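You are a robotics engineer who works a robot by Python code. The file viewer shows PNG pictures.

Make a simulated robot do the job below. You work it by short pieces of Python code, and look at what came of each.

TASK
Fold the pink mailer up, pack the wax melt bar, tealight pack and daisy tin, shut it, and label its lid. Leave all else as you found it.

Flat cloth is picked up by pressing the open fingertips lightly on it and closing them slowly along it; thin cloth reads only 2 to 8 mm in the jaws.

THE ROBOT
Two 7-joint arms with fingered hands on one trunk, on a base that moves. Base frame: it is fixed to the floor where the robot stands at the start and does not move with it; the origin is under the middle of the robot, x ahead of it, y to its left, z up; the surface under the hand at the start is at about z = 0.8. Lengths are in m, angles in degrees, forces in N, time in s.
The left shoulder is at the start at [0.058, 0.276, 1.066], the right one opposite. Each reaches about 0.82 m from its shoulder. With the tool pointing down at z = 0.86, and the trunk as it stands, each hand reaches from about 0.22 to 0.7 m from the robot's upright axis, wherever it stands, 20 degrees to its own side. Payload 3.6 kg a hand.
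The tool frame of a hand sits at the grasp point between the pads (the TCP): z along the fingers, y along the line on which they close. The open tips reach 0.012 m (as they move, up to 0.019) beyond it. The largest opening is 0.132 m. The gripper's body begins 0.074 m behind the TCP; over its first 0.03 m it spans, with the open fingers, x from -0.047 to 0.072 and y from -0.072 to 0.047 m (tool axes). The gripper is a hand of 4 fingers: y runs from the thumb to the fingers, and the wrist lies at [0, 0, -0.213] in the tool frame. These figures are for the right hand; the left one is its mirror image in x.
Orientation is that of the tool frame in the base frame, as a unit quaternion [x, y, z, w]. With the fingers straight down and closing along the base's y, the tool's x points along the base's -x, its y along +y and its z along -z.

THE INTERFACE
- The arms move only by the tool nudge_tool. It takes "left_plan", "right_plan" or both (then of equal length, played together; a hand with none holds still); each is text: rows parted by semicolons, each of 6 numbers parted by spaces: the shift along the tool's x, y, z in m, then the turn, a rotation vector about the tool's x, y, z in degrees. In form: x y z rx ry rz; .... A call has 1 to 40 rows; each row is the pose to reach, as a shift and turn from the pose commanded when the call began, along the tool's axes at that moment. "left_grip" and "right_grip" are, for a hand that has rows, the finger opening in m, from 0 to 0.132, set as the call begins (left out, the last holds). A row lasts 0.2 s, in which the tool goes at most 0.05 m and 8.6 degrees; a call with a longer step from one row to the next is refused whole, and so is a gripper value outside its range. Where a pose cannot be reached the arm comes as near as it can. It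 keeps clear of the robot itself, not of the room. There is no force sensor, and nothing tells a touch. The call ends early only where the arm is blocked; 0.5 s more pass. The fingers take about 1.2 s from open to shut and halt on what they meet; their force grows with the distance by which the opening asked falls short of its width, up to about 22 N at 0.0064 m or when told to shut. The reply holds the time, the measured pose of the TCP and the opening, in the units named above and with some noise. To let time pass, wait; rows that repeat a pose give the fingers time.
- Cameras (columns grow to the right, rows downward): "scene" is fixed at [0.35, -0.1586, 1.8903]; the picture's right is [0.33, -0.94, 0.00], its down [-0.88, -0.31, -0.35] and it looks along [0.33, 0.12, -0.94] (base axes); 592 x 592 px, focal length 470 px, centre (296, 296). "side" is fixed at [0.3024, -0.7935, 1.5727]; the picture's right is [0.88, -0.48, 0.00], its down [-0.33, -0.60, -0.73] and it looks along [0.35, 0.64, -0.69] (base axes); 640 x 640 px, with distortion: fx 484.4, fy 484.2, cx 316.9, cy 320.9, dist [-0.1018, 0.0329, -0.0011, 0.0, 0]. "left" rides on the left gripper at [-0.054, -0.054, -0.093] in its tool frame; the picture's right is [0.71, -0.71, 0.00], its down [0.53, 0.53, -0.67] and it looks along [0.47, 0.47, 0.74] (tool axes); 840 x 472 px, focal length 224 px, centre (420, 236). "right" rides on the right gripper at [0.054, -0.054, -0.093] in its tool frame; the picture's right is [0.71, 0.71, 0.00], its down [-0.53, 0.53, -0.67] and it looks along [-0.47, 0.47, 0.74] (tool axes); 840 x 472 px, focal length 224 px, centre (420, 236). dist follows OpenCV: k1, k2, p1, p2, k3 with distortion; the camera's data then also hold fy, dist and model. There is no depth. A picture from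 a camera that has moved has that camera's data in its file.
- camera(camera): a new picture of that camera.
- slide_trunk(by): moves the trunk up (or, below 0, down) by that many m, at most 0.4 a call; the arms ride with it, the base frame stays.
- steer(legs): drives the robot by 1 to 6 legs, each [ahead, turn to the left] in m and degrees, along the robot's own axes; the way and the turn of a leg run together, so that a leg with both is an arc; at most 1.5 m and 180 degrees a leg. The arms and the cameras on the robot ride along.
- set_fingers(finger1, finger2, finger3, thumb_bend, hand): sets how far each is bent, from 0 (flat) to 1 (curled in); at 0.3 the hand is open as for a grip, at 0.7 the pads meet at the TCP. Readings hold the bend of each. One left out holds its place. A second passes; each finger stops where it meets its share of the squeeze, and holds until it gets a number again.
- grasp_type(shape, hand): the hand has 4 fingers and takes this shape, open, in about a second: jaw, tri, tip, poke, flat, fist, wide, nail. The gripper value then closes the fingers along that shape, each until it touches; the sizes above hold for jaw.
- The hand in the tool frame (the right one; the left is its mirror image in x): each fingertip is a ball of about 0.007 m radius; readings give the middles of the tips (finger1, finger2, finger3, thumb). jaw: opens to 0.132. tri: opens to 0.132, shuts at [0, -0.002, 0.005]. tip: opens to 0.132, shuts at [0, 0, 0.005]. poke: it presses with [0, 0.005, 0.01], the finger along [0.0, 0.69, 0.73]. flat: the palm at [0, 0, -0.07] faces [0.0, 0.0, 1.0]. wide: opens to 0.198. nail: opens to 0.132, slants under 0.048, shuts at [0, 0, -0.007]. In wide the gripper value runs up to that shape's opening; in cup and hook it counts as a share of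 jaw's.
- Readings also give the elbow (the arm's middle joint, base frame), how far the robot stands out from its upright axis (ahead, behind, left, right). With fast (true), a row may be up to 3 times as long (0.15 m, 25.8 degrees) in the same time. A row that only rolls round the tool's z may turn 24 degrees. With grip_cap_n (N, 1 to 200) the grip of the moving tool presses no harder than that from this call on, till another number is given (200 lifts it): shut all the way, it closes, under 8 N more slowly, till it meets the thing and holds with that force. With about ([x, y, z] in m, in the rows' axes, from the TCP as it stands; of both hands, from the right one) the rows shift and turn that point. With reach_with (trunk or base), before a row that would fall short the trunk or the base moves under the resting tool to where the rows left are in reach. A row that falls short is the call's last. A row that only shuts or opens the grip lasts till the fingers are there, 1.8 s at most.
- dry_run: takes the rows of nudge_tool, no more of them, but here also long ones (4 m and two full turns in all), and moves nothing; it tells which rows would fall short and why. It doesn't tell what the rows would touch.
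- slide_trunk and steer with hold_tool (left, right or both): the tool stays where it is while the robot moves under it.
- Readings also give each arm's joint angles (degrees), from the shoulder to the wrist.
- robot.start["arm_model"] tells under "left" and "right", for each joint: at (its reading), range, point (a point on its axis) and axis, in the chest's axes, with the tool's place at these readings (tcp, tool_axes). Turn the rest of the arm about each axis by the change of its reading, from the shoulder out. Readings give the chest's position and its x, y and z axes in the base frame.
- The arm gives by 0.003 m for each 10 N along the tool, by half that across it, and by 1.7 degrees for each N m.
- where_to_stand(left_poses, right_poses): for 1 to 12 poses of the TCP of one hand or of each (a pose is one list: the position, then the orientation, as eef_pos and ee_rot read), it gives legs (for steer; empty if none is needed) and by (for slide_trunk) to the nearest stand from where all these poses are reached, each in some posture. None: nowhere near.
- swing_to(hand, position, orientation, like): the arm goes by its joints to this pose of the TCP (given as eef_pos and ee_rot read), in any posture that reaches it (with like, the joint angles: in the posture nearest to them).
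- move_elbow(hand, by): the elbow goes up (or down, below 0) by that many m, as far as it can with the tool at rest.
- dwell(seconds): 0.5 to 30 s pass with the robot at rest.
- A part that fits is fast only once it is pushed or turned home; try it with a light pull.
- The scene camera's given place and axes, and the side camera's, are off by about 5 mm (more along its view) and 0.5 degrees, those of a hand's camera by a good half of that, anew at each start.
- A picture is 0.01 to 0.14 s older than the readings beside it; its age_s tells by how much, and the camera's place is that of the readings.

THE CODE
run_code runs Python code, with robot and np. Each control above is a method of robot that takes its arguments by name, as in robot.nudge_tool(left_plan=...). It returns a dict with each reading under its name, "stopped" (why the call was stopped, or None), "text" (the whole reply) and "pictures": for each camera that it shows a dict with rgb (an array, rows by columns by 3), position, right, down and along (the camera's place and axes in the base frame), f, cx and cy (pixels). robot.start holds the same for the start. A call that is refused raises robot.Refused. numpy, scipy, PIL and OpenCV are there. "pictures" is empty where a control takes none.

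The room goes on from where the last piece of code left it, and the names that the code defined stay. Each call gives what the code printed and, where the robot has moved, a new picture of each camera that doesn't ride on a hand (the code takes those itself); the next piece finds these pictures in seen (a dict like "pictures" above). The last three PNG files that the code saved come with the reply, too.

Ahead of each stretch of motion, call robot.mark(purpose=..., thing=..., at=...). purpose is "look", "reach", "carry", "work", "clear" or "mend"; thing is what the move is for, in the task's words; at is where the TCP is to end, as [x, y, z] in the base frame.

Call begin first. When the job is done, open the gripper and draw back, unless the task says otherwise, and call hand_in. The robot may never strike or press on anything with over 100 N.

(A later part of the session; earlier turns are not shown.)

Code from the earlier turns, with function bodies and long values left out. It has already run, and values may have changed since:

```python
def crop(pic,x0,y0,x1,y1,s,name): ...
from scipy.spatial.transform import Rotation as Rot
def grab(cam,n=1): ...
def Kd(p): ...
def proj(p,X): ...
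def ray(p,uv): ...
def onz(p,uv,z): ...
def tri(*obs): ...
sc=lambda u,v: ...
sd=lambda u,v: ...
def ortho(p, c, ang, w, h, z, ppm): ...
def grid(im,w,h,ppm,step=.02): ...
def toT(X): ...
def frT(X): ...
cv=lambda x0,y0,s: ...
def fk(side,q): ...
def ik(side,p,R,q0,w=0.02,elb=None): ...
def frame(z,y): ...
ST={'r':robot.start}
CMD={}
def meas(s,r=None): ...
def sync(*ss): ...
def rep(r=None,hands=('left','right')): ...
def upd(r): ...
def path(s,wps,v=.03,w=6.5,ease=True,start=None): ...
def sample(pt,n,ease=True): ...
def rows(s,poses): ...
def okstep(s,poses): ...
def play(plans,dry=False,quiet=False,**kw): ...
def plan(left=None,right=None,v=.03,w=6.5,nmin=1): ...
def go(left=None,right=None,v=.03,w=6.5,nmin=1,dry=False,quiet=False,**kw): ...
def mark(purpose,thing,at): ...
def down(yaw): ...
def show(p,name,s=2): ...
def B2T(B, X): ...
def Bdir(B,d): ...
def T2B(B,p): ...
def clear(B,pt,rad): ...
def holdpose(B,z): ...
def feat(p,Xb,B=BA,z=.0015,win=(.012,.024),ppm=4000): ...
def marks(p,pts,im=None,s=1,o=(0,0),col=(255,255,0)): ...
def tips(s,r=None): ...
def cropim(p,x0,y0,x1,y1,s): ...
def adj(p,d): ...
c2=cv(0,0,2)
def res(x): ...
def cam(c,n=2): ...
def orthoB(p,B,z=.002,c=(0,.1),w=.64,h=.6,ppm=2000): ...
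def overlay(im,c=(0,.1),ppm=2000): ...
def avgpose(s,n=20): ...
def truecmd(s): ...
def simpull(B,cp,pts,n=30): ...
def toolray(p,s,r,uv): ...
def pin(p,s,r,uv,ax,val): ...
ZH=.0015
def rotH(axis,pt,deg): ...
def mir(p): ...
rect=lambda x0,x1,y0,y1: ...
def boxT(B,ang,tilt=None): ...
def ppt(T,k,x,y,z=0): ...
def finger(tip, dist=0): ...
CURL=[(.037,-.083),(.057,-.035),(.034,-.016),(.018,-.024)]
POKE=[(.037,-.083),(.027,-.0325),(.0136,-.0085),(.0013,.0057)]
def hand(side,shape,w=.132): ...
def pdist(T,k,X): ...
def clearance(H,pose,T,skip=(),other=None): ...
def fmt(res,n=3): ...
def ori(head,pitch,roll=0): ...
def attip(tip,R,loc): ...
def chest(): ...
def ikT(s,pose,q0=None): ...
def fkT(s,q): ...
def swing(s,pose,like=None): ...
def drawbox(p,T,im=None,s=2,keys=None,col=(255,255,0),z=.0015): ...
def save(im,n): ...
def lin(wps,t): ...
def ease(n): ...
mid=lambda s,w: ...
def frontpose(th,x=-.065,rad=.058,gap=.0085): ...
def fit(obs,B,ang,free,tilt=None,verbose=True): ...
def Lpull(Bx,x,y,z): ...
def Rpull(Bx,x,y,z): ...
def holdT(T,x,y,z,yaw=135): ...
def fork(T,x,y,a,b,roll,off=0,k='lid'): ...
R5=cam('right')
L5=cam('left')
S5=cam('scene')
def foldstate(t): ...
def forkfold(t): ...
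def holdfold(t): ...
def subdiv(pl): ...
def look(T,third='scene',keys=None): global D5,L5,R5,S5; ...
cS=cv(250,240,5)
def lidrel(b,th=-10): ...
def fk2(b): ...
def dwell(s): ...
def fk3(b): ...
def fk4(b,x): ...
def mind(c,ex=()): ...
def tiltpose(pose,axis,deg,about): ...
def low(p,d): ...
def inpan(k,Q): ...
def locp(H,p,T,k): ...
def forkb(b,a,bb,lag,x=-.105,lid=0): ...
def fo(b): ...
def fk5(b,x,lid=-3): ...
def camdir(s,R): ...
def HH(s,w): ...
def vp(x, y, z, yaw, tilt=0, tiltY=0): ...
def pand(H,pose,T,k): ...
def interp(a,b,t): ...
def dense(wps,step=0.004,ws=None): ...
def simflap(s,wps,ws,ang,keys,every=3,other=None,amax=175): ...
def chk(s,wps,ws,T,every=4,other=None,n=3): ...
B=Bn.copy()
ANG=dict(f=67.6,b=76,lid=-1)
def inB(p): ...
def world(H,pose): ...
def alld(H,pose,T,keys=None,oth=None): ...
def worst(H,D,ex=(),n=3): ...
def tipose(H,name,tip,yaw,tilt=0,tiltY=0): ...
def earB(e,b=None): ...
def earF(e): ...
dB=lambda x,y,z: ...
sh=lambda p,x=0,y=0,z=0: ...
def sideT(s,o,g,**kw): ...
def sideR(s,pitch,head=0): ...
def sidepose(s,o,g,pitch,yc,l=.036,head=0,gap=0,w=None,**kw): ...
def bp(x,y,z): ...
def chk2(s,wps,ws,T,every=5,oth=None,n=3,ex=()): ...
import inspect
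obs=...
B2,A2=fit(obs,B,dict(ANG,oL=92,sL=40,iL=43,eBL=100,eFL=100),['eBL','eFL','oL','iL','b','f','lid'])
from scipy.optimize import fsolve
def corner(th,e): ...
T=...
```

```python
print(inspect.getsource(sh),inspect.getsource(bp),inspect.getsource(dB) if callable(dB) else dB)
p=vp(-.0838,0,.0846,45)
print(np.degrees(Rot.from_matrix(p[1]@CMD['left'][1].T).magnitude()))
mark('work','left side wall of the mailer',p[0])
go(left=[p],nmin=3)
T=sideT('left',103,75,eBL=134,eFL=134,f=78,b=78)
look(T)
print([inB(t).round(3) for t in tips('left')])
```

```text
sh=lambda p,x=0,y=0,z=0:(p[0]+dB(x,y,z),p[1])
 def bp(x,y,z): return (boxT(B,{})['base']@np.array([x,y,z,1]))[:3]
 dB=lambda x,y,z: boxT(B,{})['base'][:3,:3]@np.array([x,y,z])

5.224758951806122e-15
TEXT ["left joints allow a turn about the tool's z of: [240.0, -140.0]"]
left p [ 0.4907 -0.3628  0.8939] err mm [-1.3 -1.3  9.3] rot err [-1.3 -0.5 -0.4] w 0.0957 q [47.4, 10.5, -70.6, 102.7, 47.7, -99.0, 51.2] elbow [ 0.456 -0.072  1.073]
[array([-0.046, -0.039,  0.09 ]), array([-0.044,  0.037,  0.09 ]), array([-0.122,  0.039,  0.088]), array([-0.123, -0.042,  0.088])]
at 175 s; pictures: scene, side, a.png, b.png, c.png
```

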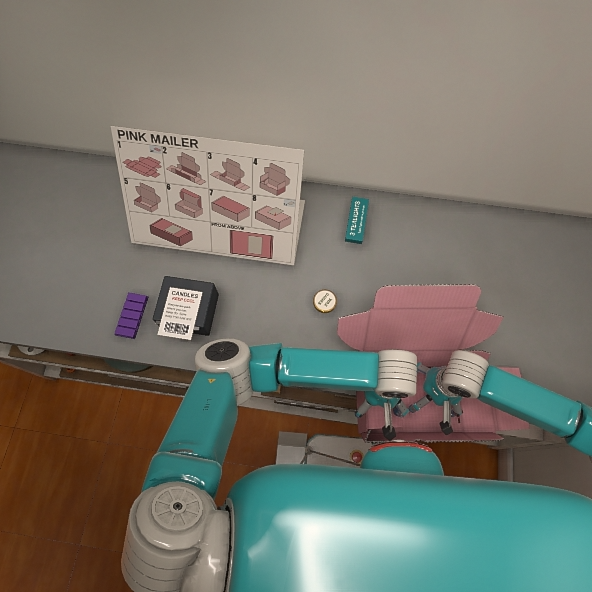

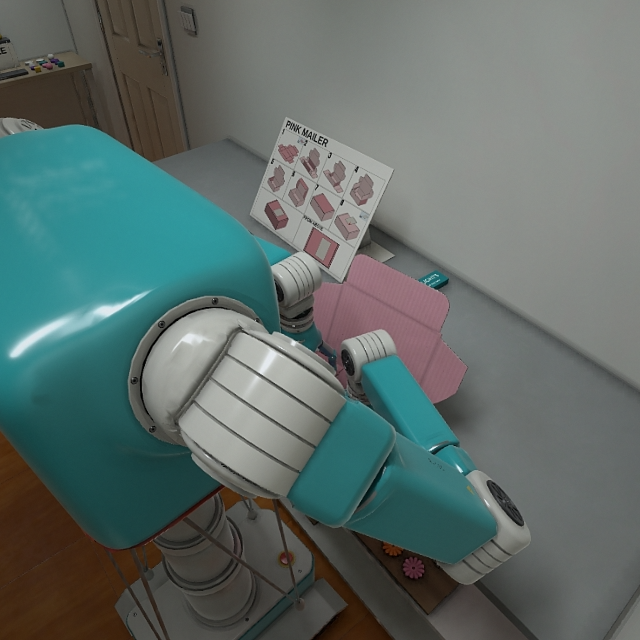

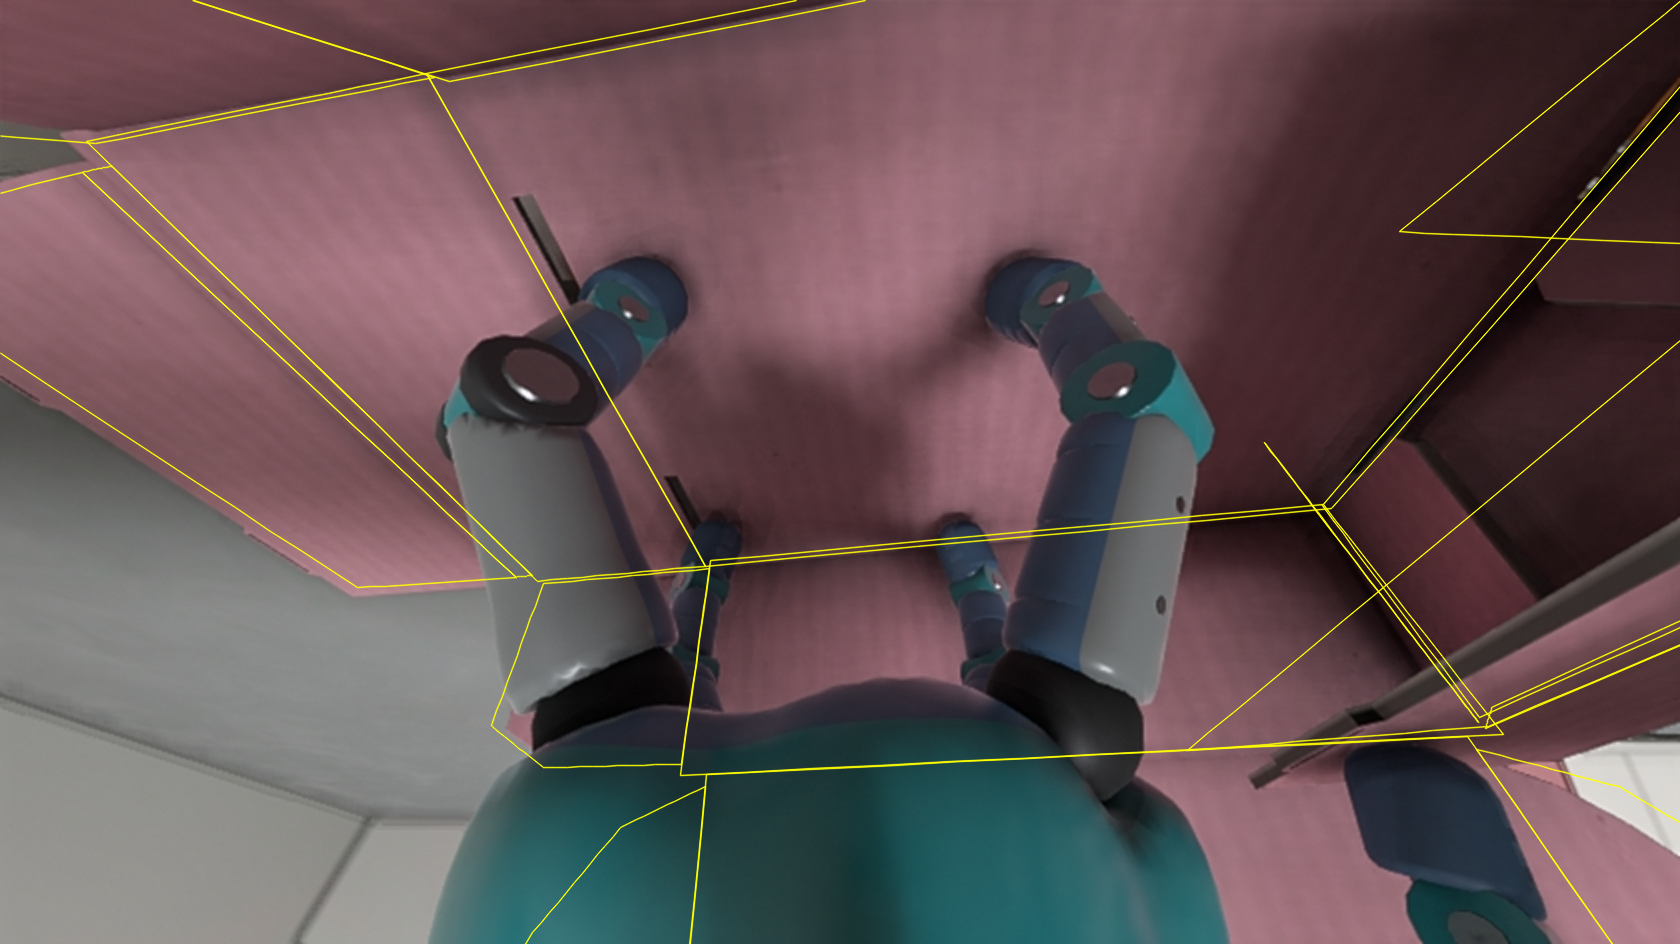

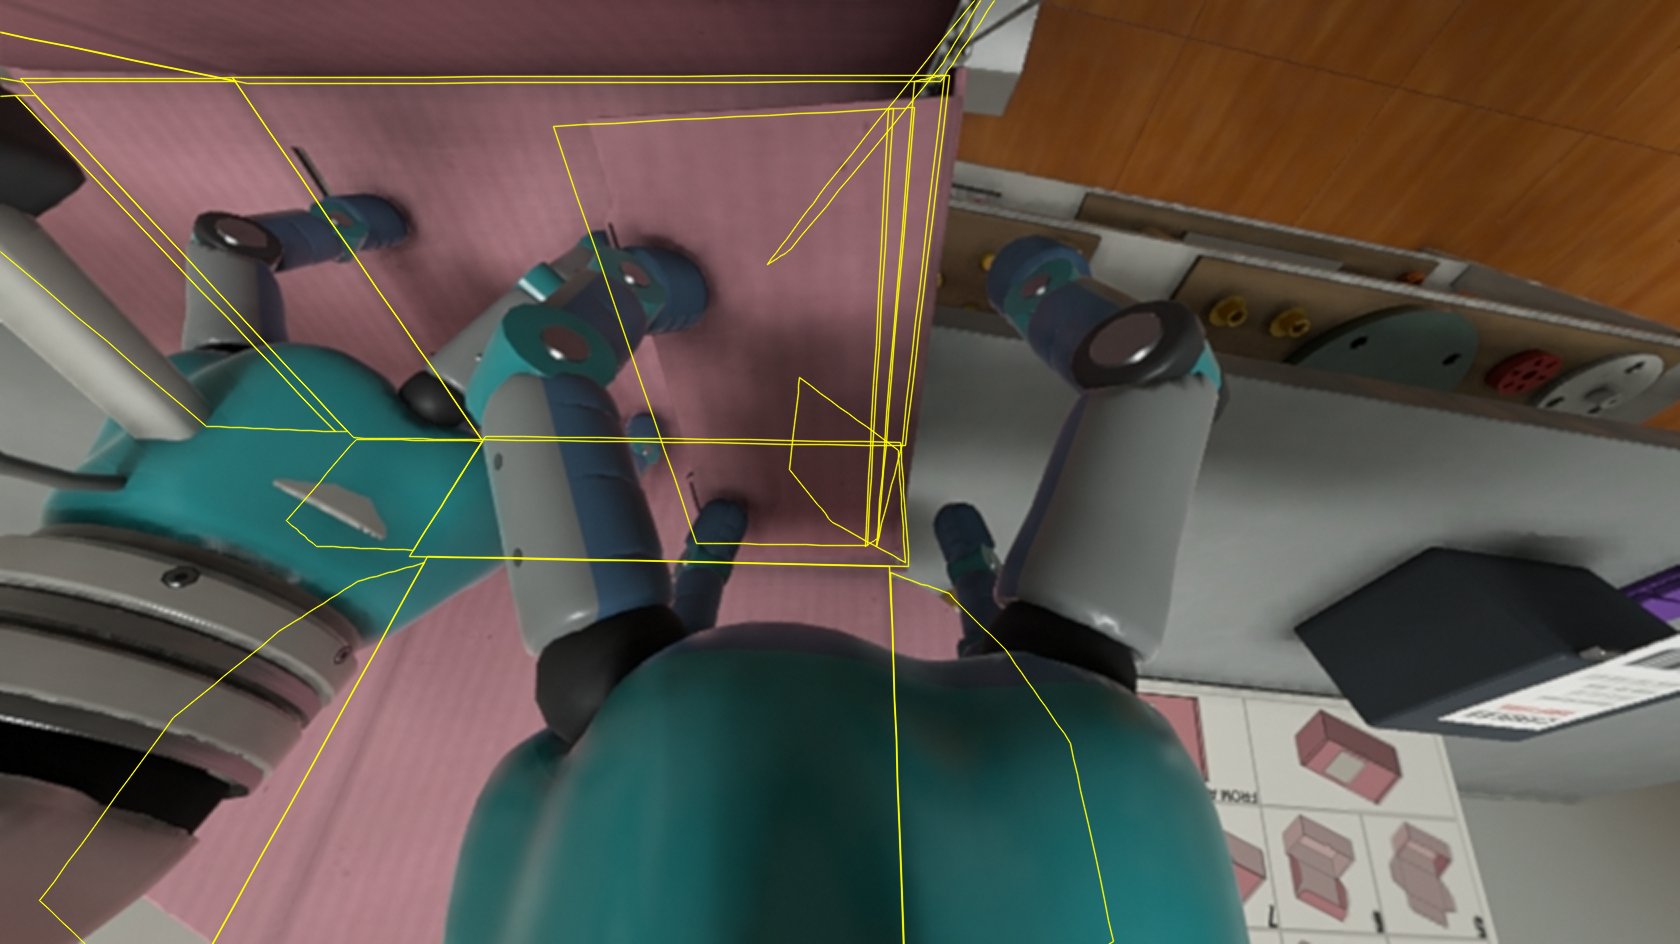

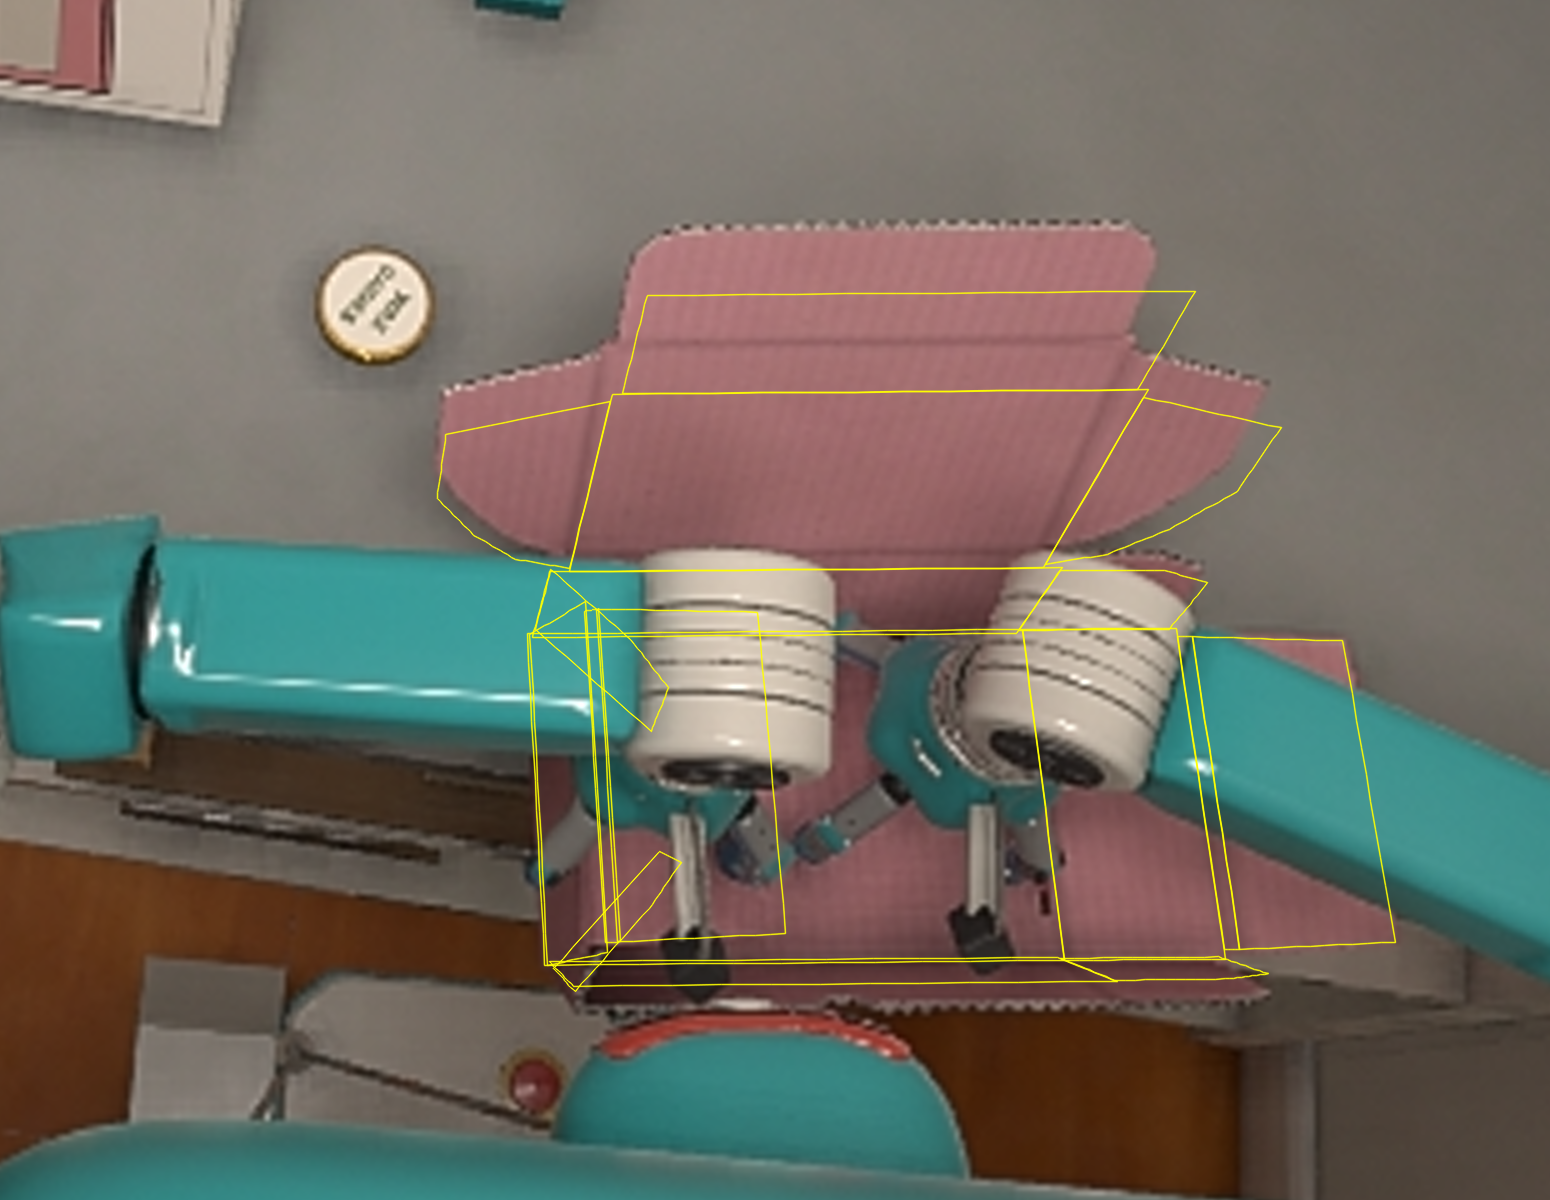

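```python
r=ST['r']; print([k for k in r.keys()]); print(r['text'])
Hl=HH('left',.096); Hr=HH('right',.10)
print(worst(Hl,alld(Hl,meas('left'),boxT(B,ANG),keys=['f'],oth=(Hr,meas('right')))))
```

```text
['stopped', 'text', 'clock', 'left_eef_pos', 'left_ee_rot', 'left_gripper_width', 'left_shape', 'left_bend', 'left_fingertips', 'left_joint angles', 'left_elbow', 'right_eef_pos', 'right_ee_rot', 'right_gripper_width', 'right_shape', 'right_bend', 'right_fingertips', 'right_joint angles', 'right_elbow', 'trunk travel left (down, up)', 'robot x, y, heading', 'stands out', 'chest position', 'chest axes', 'pictures', 'arm_model', "right joints allow a turn about the tool's z of", 'cut short', "left joints allow a turn about the tool's z of", 'taken']
clock: 175.2
left_eef_pos: [0.5486, -0.2673, 0.8939]
left_ee_rot: [0.846, 0.532, 0.0, 0.012]
left_gripper_width: 0.0957
left_shape: jaw
left_bend: [0.43, 0.41, 0.4, 0.41]
left_fingertips: [[-0.0522, -0.0001, 0.0048], [0.0001, 0.0542, 0.0051], [0.0564, 0.0004, 0.0048], [-0.0003, -0.057, 0.0049]]
left_joint angles: [47.4, 10.5, -70.6, 102.7, 47.7, -99.0, 51.2]
left_elbow: [0.4614, 0.0118, 1.0731]
right_eef_pos: [0.6076, -0.3913, 0.8154]
right_ee_rot: [0.284, 0.959, 0.006, 0.001]
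right_gripper_width: 0.1007
right_shape: jaw
right_bend: [0.4, 0.39, 0.39, 0.4]
right_fingertips: [[0.0566, -0.0006, 0.0062], [0.0, 0.0572, 0.0054], [-0.0565, -0.0006, 0.0066], [0.0002, -0.0569, 0.0053]]
right_joint angles: [29.2, 32.4, -62.3, 108.3, 40.0, -89.9, 27.3]
right_elbow: [0.5603, -0.6777, 1.0531]
left joints allow a turn about the tool's z of: [240.0, -140.0]
trunk travel left (down, up): [-0.556, 0.119]
robot x, y, heading: [0.2749, -0.3257, 14.5]
stands out: [0.367, 0.259, 0.357, 0.48]
chest position: [0.2704, -0.3246, 1.2785]
chest axes: [[0.9684, 0.2496, -0.0018], [-0.2496, 0.9684, -0.0012], [0.0015, 0.0016, 1.0]]
[(38, 'palm', 'other'), (50, 'f1tip', 'f'), (81, 'f3tip', 'table')]
at 175 s; pictures: none, as the robot has not moved
```

```python
print(POKE,CURL)
for w in (.06,.1,.132): print(w,np.round(finger((w/2+.007,.005),-12 if w>.125 else 0),4).tolist())
print(robot.start['text'][:3000])
```

```text
[(0.037, -0.083), (0.026, -0.033), (0.011, -0.0095), (-0.0023, 0.0037)] [(0.037, -0.083), (0.059, -0.036), (0.035, -0.018), (0.02, -0.027)]
0.06 [[0.037, -0.083], [0.0545, -0.0351], [0.037, -0.012], [0.037, 0.005]]
0.1 [[0.037, -0.083], [0.0645, -0.04], [0.057, -0.012], [0.057, 0.005]]
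0.132 [[0.037, -0.083], [0.0648, -0.0403], [0.0695, -0.0116], [0.073, 0.005]]
clock: 0.0
left_eef_pos: [0.4039, 0.1103, 0.9979]
left_ee_rot: [-0.001, 1.0, 0.0, -0.002]
left_gripper_width: 0.1322
left_shape: jaw
left_bend: [0.3, 0.3, 0.3, 0.3]
left_fingertips: [[-0.0727, 0.0001, 0.0057], [0.0, 0.0738, 0.0048], [0.0732, 0.0003, 0.0045], [-0.0007, -0.0728, 0.005]]
left_joint angles: [91.9, 42.2, -49.8, 105.6, -78.5, 111.1, -4.6]
left_elbow: [0.3544, 0.3742, 1.1013]
right_eef_pos: [0.5117, -0.2798, 0.9531]
right_ee_rot: [0.0, 1.0, 0.0, 0.0]
right_gripper_width: 0.1318
right_shape: jaw
right_bend: [0.3, 0.3, 0.3, 0.3]
right_fingertips: [[0.0717, -0.0002, 0.0047], [0.0006, 0.0727, 0.0053], [-0.072, -0.0001, 0.0045], [0.0004, -0.0735, 0.005]]
right_joint angles: [75.2, 53.8, -39.3, 89.7, 84.8, -115.2, -41.7]
right_elbow: [0.3141, -0.4529, 1.047]
trunk travel left (down, up): [-0.325, 0.351]
robot x, y, heading: [0.0023, 0.0034, -0.0]
stands out: [0.592, 0.25, 0.441, 0.533]
chest position: [0.0176, 0.001, 1.0478]
chest axes: [[0.9969, 0.0, -0.0789], [0.0, 1.0, 0.0], [0.0789, 0.0, 0.9969]]
at 175 s; pictures: none, as the robot has not moved
```

```python
print({k:v['range'] for k,v in enumerate(robot.start['arm_model']['right']['joints'])} if 'joints' in robot.start['arm_model']['right'] else robot.start['arm_model']['right'])
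for yaw in (90,180):
  for head in (0,12):
    q=None
    print('yaw',yaw,'head',head)
    seq=[vp(.055,.013,.06,135),vp(.08,.005,.11,135+(yaw-135)*.2,8),vp(.14,0,.12,135+(yaw-135)*.6,30),vp(.19,0,.09,yaw,55),vp(.195,0,.05,yaw,70),vp(.15,0,.043,yaw,73),vp(.107,0,.04,yaw,73)]
    for i,p in enumerate(seq):
        if head and i>1: p=tiltpose(p,(0,0,1),-head,p[0])
        q,e,el=ikT('right',p,q); wr=p[0]-p[1][:,2]*.213
        print(np.round(q),np.round(e,4),el.round(3),'wrist',wr.round(3))
```

```text
{'at': [75.17, 53.81, -39.35, 89.7, 84.78, -115.22, -41.72], 'range': [[-66.0, 170.0], [-23.0, 147.0], [-147.0, 147.0], [2.0, 144.0], [-164.0, 164.0], [-115.0, 115.0], [-172.0, 172.0]], 'point': [[0.0188, -0.2146, 0.0014], [0.0382, -0.2782, 0.0157], [0.1108, -0.3372, 0.014], [0.2967, -0.4551, 0.0235], [0.3715, -0.4114, 0.0664], [0.4825, -0.2792, 0.1588], [0.4869, -0.2792, 0.104]], 'axis': [[-0.0003, -0.9553, 0.2955], [-0.255, -0.2857, -0.9238], [0.7759, -0.6306, -0.0191], [-0.2846, -0.3769, 0.8814], [0.567, 0.6752, 0.4718], [0.7438, -0.6658, 0.0588], [0.0785, -0.0003, -0.9969]], 'slides': [False, False, False, False, False, False, False], 'tcp': [0.4992, -0.2792, -0.0534], 'tool_axes': [[-0.9969, 0.0003, -0.0785], [0.0003, 1.0, -0.0003], [0.0785, -0.0003, -0.9969]]}
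yaw 90 head 0
[ 33.  35. -61. 114.  45. -95.  23.] 0.0013 [ 0.444 -0.774  1.067] wrist [ 0.527 -0.496  1.073]
[ 29.  43. -50. 124.  54. -94.  29.] 0.0026 [ 0.424 -0.819  1.082] wrist [ 0.528 -0.552  1.121]
[  9.  53. -27. 121.  75. -78.  19.] 0.0083 [ 0.332 -0.884  1.091] wrist [ 0.545 -0.688  1.104]
[ -1.  47. -13.  96. 101. -80.   0.] 0.0086 [ 0.286 -0.869  1.061] wrist [ 0.564 -0.804  1.012]
[  3.  38. -12.  74. 109. -89. -19.] 0.0088 [ 0.3   -0.833  1.032] wrist [ 0.568 -0.834  0.923]
[  2.  34. -14.  75. 108. -86. -18.] 0.0007 [ 0.296 -0.813  1.018] wrist [ 0.562 -0.793  0.905]
[  1.  30. -16.  79. 105. -82. -15.] 0.0018 [ 0.289 -0.797  1.008] wrist [ 0.555 -0.751  0.902]
yaw 90 head 12
[ 33.  35. -61. 114.  45. -95.  23.] 0.0013 [ 0.444 -0.774  1.067] wrist [ 0.527 -0.496  1.073]
[ 29.  43. -50. 124.  54. -94.  29.] 0.0026 [ 0.424 -0.819  1.082] wrist [ 0.528 -0.552  1.121]
[  5.  53. -24. 125.  69. -75.  31.] 0.0078 [ 0.311 -0.885  1.085] wrist [ 0.522 -0.689  1.104]
[ -8.  44.  -7. 102.  96. -73.   8.] 0.0099 [ 0.246 -0.863  1.052] wrist [ 0.527 -0.806  1.012]
[ -6.  35.  -5.  81. 107. -81. -13.] 0.0085 [ 0.255 -0.826  1.022] wrist [ 0.527 -0.837  0.923]
[ -6.  30.  -7.  83. 106. -78. -13.] 0.0007 [ 0.249 -0.804  1.008] wrist [ 0.519 -0.796  0.905]
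[ -7.  27. -11.  87. 102. -74. -11.] 0.0018 [ 0.242 -0.788  0.999] wrist [ 0.512 -0.753  0.902]
yaw 180 head 0
[ 33.  35. -61. 114.  45. -95.  23.] 0.0013 [ 0.444 -0.774  1.067] wrist [ 0.527 -0.496  1.073]
[ 32.  45. -54. 125.  56. -91.  13.] 0.0039 [ 0.434 -0.825  1.097] wrist [ 0.528 -0.552  1.121]
[ 15.  60. -36. 121.  79. -69. -33.] 0.0153 [ 0.35  -0.901  1.125] wrist [ 0.545 -0.688  1.104]
[  1.  51. -18.  96. 105. -75. -91.] 0.0156 [ 0.293 -0.883  1.077] wrist [ 0.564 -0.804  1.012]
[   3.   41.  -17.   74.  114.  -86. -110.] 0.0092 [ 0.305 -0.844  1.042] wrist [ 0.568 -0.834  0.923]
[   3.   37.  -19.   75.  113.  -83. -109.] 0.0007 [ 0.301 -0.825  1.027] wrist [ 0.562 -0.793  0.905]
[   2.   34.  -21.   79.  110.  -78. -106.] 0.0019 [ 0.296 -0.811  1.017] wrist [ 0.555 -0.751  0.902]
yaw 180 head 12
[ 33.  35. -61. 114.  45. -95.  23.] 0.0013 [ 0.444 -0.774  1.067] wrist [ 0.527 -0.496  1.073]
[ 32.  45. -54. 125.  56. -91.  13.] 0.0039 [ 0.434 -0.825  1.097] wrist [ 0.528 -0.552  1.121]
[ 12.  63. -37. 125.  73. -63. -19.] 0.0141 [ 0.338 -0.91   1.133] wrist [ 0.522 -0.689  1.104]
[ -7.  51. -15. 103. 102. -65. -84.] 0.0192 [ 0.257 -0.887  1.077] wrist [ 0.527 -0.806  1.012]
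[  -5.   40.  -12.   81.  114.  -76. -105.] 0.0092 [ 0.261 -0.846  1.037] wrist [ 0.527 -0.837  0.923]
[  -5.   36.  -14.   83.  113.  -73. -105.] 0.0007 [ 0.256 -0.826  1.022] wrist [ 0.519 -0.796  0.905]
[  -6.   33.  -17.   87.  109.  -68. -102.] 0.002 [ 0.251 -0.811  1.012] wrist [ 0.512 -0.753  0.902]
at 175 s; pictures: none, as the robot has not moved
```

```python
W=[vp(-.092,.003,.0905,45),vp(-.102,.005,.093,45)]
mark('mend','left side wall of the mailer',W[-1][0])
go(left=W,nmin=3)
T=sideT('left',90,80,eBL=105,eFL=105)
look(T)
print([inB(t).round(3) for t in tips('left')])
```

```text
TEXT ["left joints allow a turn about the tool's z of: [240.0, -140.0]"]
left p [ 0.4926 -0.3452  0.8946] err mm [-1.4 -2.4  1.6] rot err [-0.4 -0.   0.2] w 0.1041 q [47.0, 13.1, -70.0, 104.9, 48.7, -99.9, 50.8] elbow [ 0.456 -0.058  1.078]
[array([-0.054, -0.042,  0.091]), array([-0.059,  0.044,  0.09 ]), array([-0.14 ,  0.043,  0.09 ]), array([-0.14 , -0.037,  0.089])]
at 176 s; pictures: scene, side, a.png, b.png, c.png
```

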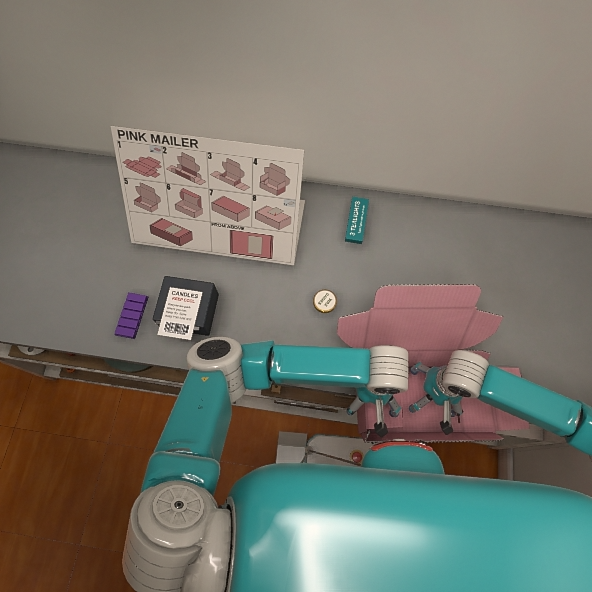

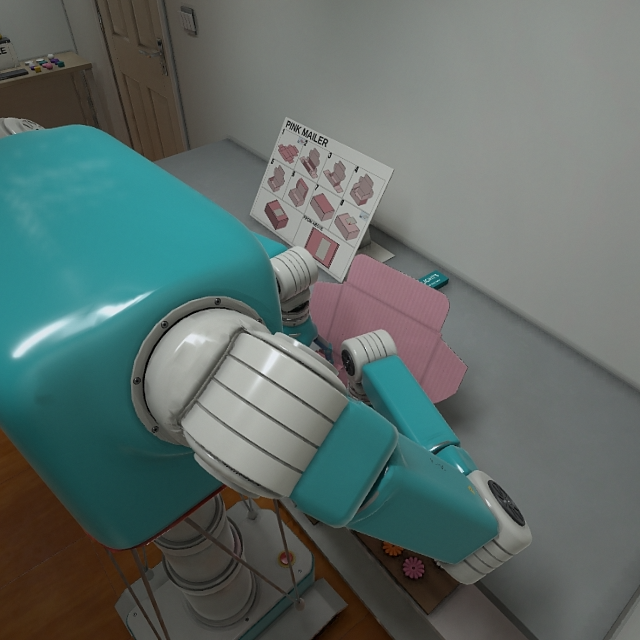

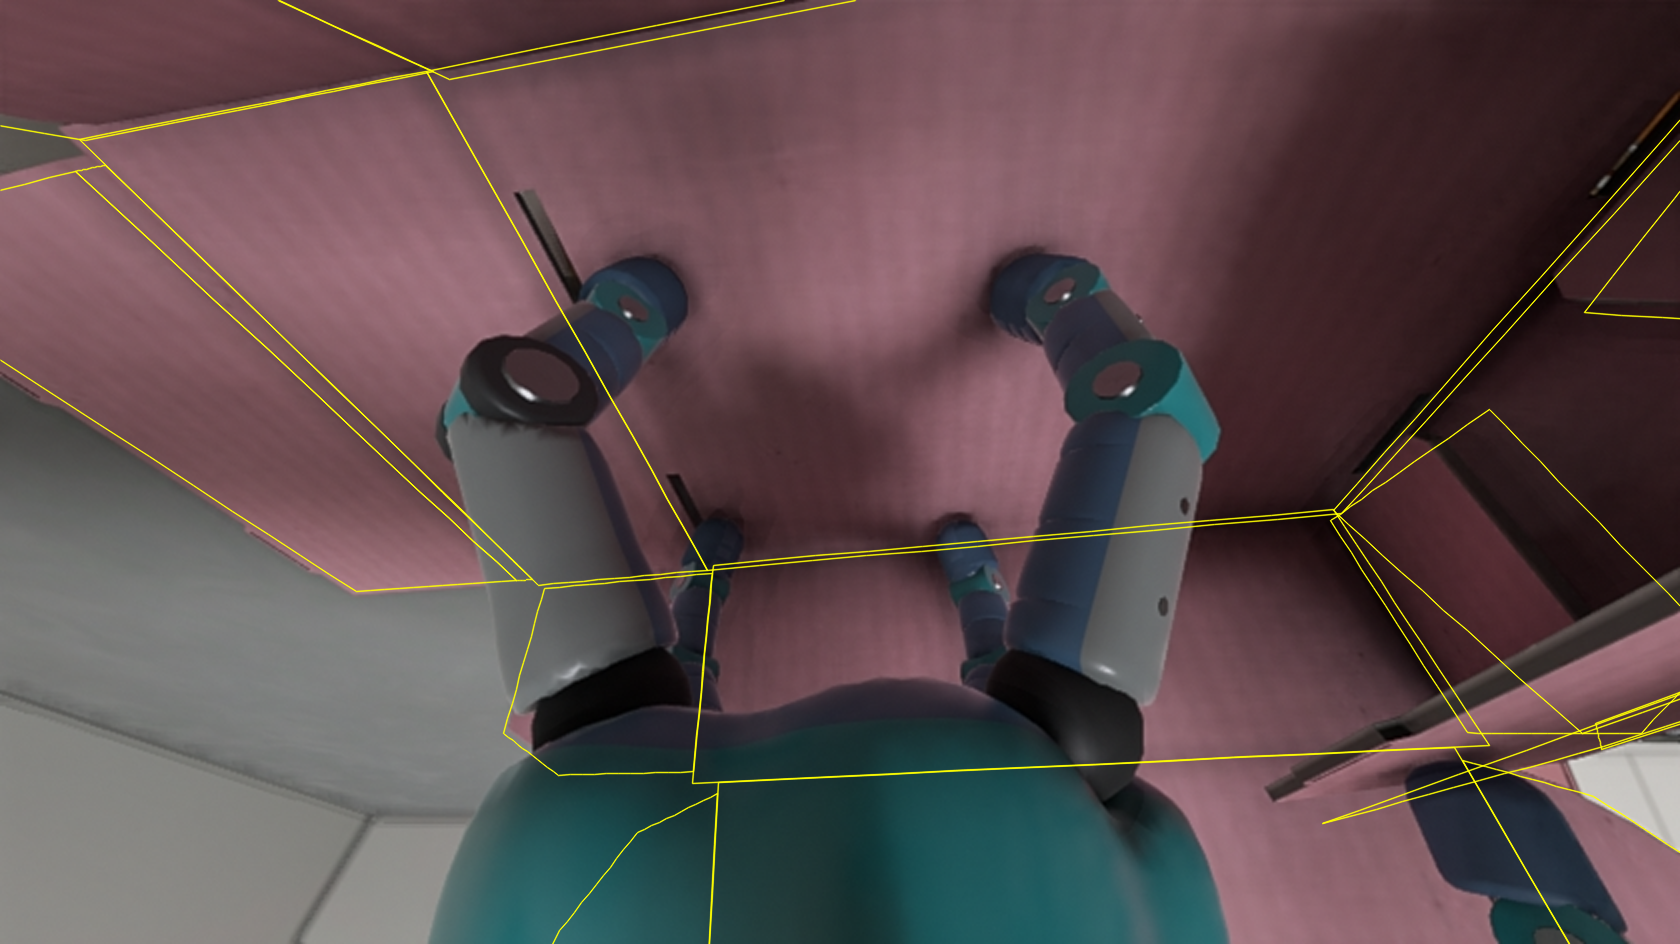

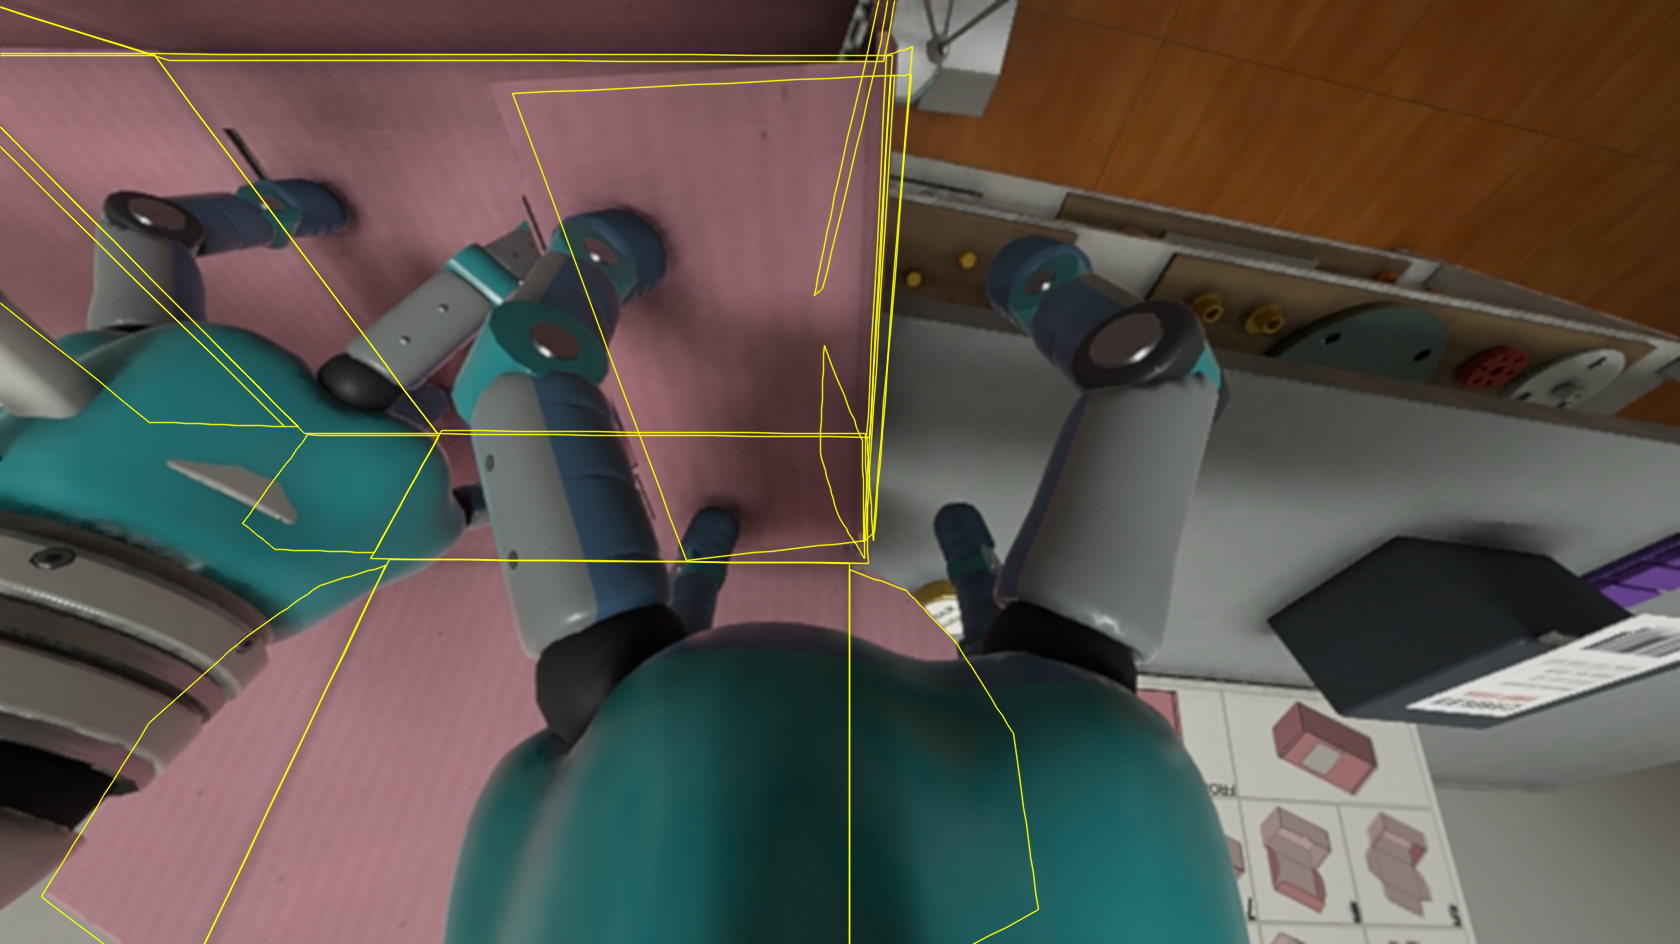

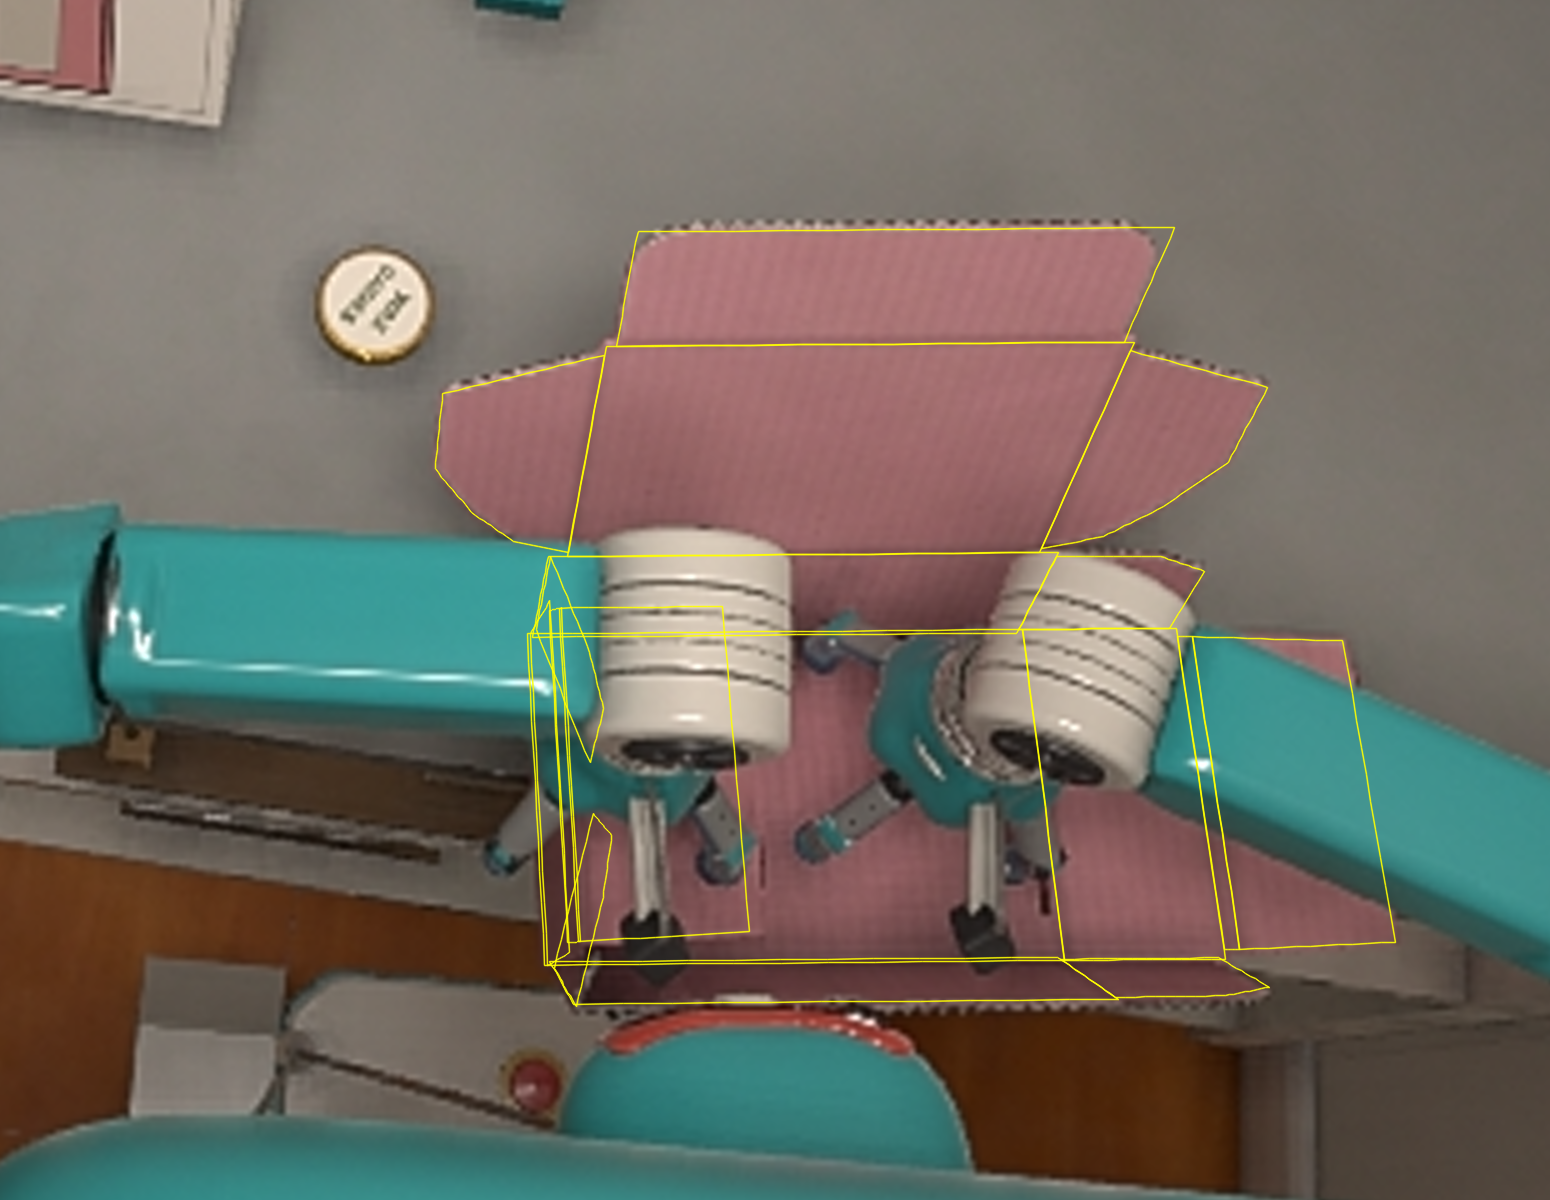

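```python
T=sideT('left',94,80,eBL=114,eFL=114)
WR=[vp(.055,.012,.022,135),vp(.068,.008,.04,128,8),vp(.11,.002,.048,112,30),vp(.16,0,.048,97,56),vp(.196,0,.043,90,73)]
chk2('right',[CMD['right']]+WR,[.1,.09,.06,.02,.02,.02],T,every=4,oth=(HH('left',.10),CMD['left']),ex=[('f1','base'),('f2','base'),('f3','base'),('th','base')][:0])
pl=plan(left=[vp(-.102,.005,.090,45)],right=WR)
print(len(pl['right']))
play(pl,dry=True)
```

```text
0.25 [0.055 0.012 0.009] [(-6, 'f1tip', 'base'), (-3, 'f2tip', 'table'), (8, 'f3tip', 'oR')]
1.00 [0.055 0.012 0.022] [(7, 'f1tip', 'base'), (10, 'f2tip', 'table'), (19, 'thtip', 'oR')]
1.20 [0.058 0.011 0.026] [(10, 'f3tip', 'base'), (13, 'f3tip', 'table'), (20, 'f3tip', 'oR')]
2.00 [0.068 0.008 0.04 ] [(21, 'f3tip', 'base'), (24, 'f3tip', 'table'), (26, 'f3tip', 'oR')]
2.40 [0.085 0.006 0.043] [(21, 'f3tip', 'base'), (22, 'f3tip', 'oR'), (24, 'f3tip', 'table')]
2.80 [0.102 0.003 0.046] [(24, 'f3tip', 'base'), (24, 'f3tip', 'oR'), (27, 'f3tip', 'table')]
3.00 [0.11  0.002 0.048] [(26, 'f3tip', 'base'), (26, 'f3tip', 'oR'), (29, 'f3tip', 'table')]
3.18 [0.119 0.002 0.048] [(25, 'f3tip', 'oR'), (28, 'f3tip', 'base'), (28, 'f3tip', 'table')]
3.55 [0.137 0.001 0.048] [(23, 'f3tip', 'oR'), (26, 'f3tip', 'table'), (34, 'f3p', 'sR')]
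3.91 [0.155 0.    0.048] [(21, 'f3tip', 'oR'), (24, 'f3tip', 'table'), (26, 'f3p', 'iR')]
4.00 [ 0.16  -0.     0.048] [(21, 'f3tip', 'oR'), (24, 'f3p', 'iR'), (24, 'f3tip', 'table')]
4.38 [0.174 0.    0.046] [(16, 'f3p', 'iR'), (19, 'f3p', 'table'), (19, 'f3tip', 'oR')]
4.88 [0.191 0.    0.044] [(7, 'f3p', 'iR'), (10, 'f3p', 'table'), (16, 'f3tip', 'sR')]
5.00 [ 0.196 -0.     0.043] [(5, 'f3p', 'iR'), (8, 'f3p', 'table'), (15, 'f3tip', 'sR')]
15
dry: every row is in reach
left fingertips at the last pose, as now bent (base frame): [[0.52, -0.305, 0.885], [0.6, -0.273, 0.885], [0.571, -0.197, 0.885], [0.496, -0.223, 0.885]]
right fingertips at the last pose, as now bent (base frame): [[0.637, -0.509, 0.895], [0.696, -0.506, 0.84], [0.648, -0.54, 0.787], [0.589, -0.544, 0.84]]
at 176 s; pictures: scene, side
```

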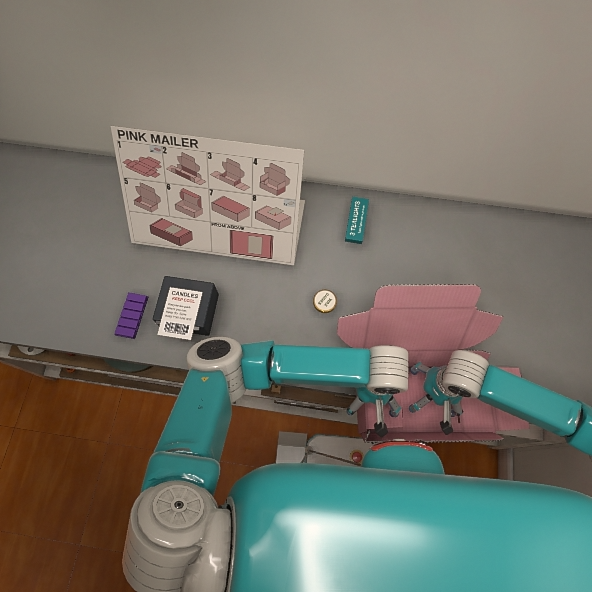

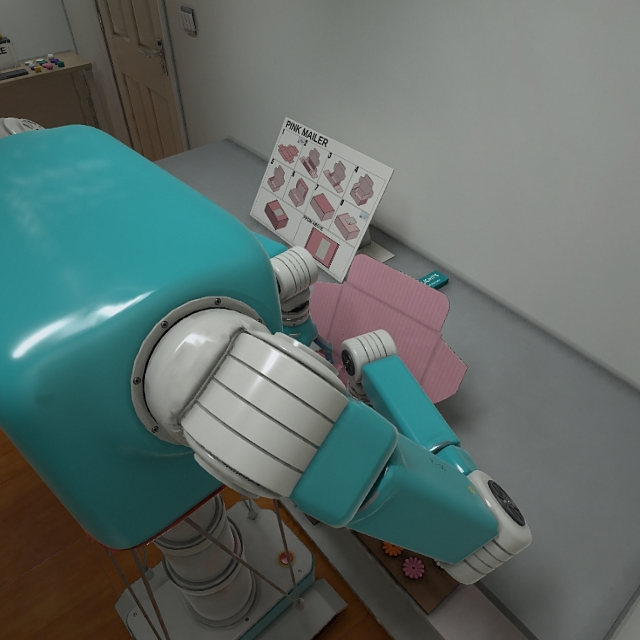

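```python
pl=plan(right=WR); n=len(pl['right'])
pl['left']=[vp(-.102,.005,.090,45)]*n
k=10
mark('reach','front and back walls of the mailer',WR[-1][0])
play({s:p[:k] for s,p in pl.items()},right_grip=0.02)
q=None
for p in pl['right'][k-1:]:
    q,e,el=ikT('right',p,q); print(np.round(q),el.round(3))
PLrest=pl['right'][k:]
```

```text
TEXT ["left joints allow a turn about the tool's z of: [240.0, -140.0]", "right joints allow a turn about the tool's z of: [180.0, -160.0]"]
right p [ 0.53   -0.585   0.8459] err mm [ 1.7 -0.4 -2.1] rot err [ 0.4  0.1 -0. ] w 0.0203 q [6.1, 51.9, -33.3, 100.4, 95.6, -62.8, -4.6] elbow [ 0.321 -0.88   1.081]
left p [ 0.4944 -0.3464  0.8945] err mm [ 0.3 -3.7  4.5] rot err [-0.7 -0.1 -0.2] w 0.0997 q [46.9, 13.1, -70.0, 104.8, 48.5, -99.4, 50.4] elbow [ 0.452 -0.057  1.076]
[  6.  52. -34. 100.  95. -63.  -4.] [ 0.318 -0.88   1.078]
[  4.  51. -30.  95. 103. -65. -10.] [ 0.31  -0.877  1.073]
[  4.  49. -28.  89. 110. -69. -15.] [ 0.307 -0.872  1.067]
[  4.  47. -26.  82. 115. -74. -20.] [ 0.309 -0.865  1.06 ]
[  5.  45. -25.  75. 119. -79. -23.] [ 0.313 -0.858  1.055]
[  6.  44. -25.  69. 122. -84. -26.] [ 0.319 -0.851  1.05 ]
at 179 s; pictures: scene, side
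```

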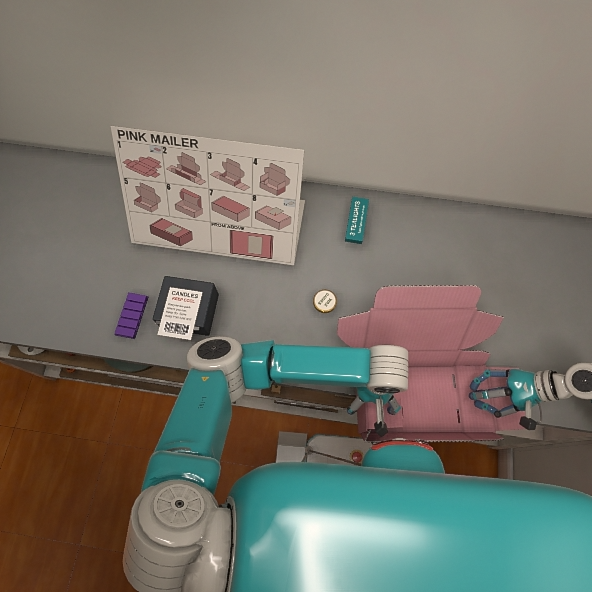

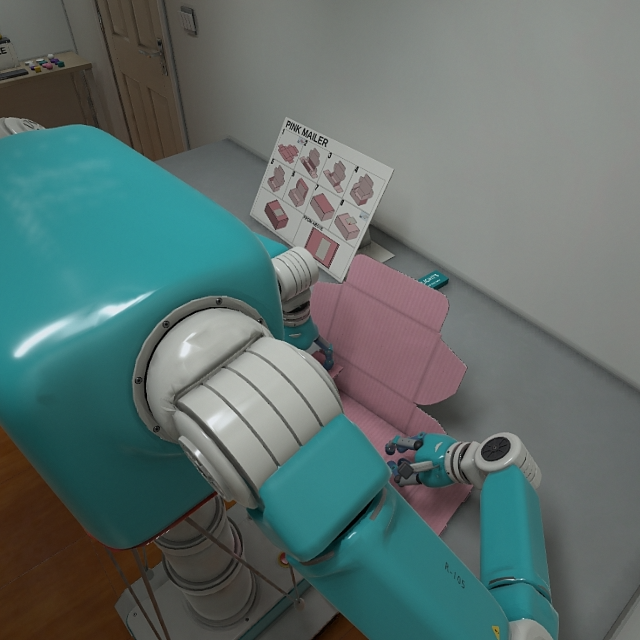

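```python
PL2=[sh(p,0,0,.003*(i+1)/len(PLrest)) for i,p in enumerate(PLrest)]
play({'right':PL2})
print([inB(t).round(3) for t in tips('right')])
r=upd(robot.set_fingers(finger2=0.05,thumb_bend=0.05,hand='right'))
print(r['right_bend'],r['right_fingertips'],r['right_gripper_width'])
print([inB(t).round(3) for t in tips('right')])
look(T)
```

```text
TEXT ["right joints allow a turn about the tool's z of: [220.0, -150.0]"]
right p [ 0.5367 -0.6369  0.8445] err mm [ 0.1  0.8 -1.5] rot err [ 0.2 -0.1  0.1] w 0.0203 q [5.9, 44.4, -25.2, 69.7, 123.0, -83.4, -25.7] elbow [ 0.318 -0.856  1.054]
[array([0.185, 0.001, 0.06 ]), array([0.191, 0.017, 0.043]), array([0.196, 0.   , 0.028]), array([ 0.19 , -0.017,  0.043])]
[0.64, 0.37, 0.64, 0.35] [[0.018, 0.0006, 0.0047], [0.0001, 0.0598, 0.0088], [-0.0161, 0.0001, 0.0045], [-0.0001, -0.0833, -0.0025]] 0.0698
[array([0.185, 0.001, 0.06 ]), array([0.187, 0.06 , 0.042]), array([0.195, 0.   , 0.028]), array([ 0.198, -0.083,  0.045])]
at 182 s; pictures: scene, side, a.png, b.png, c.png
```

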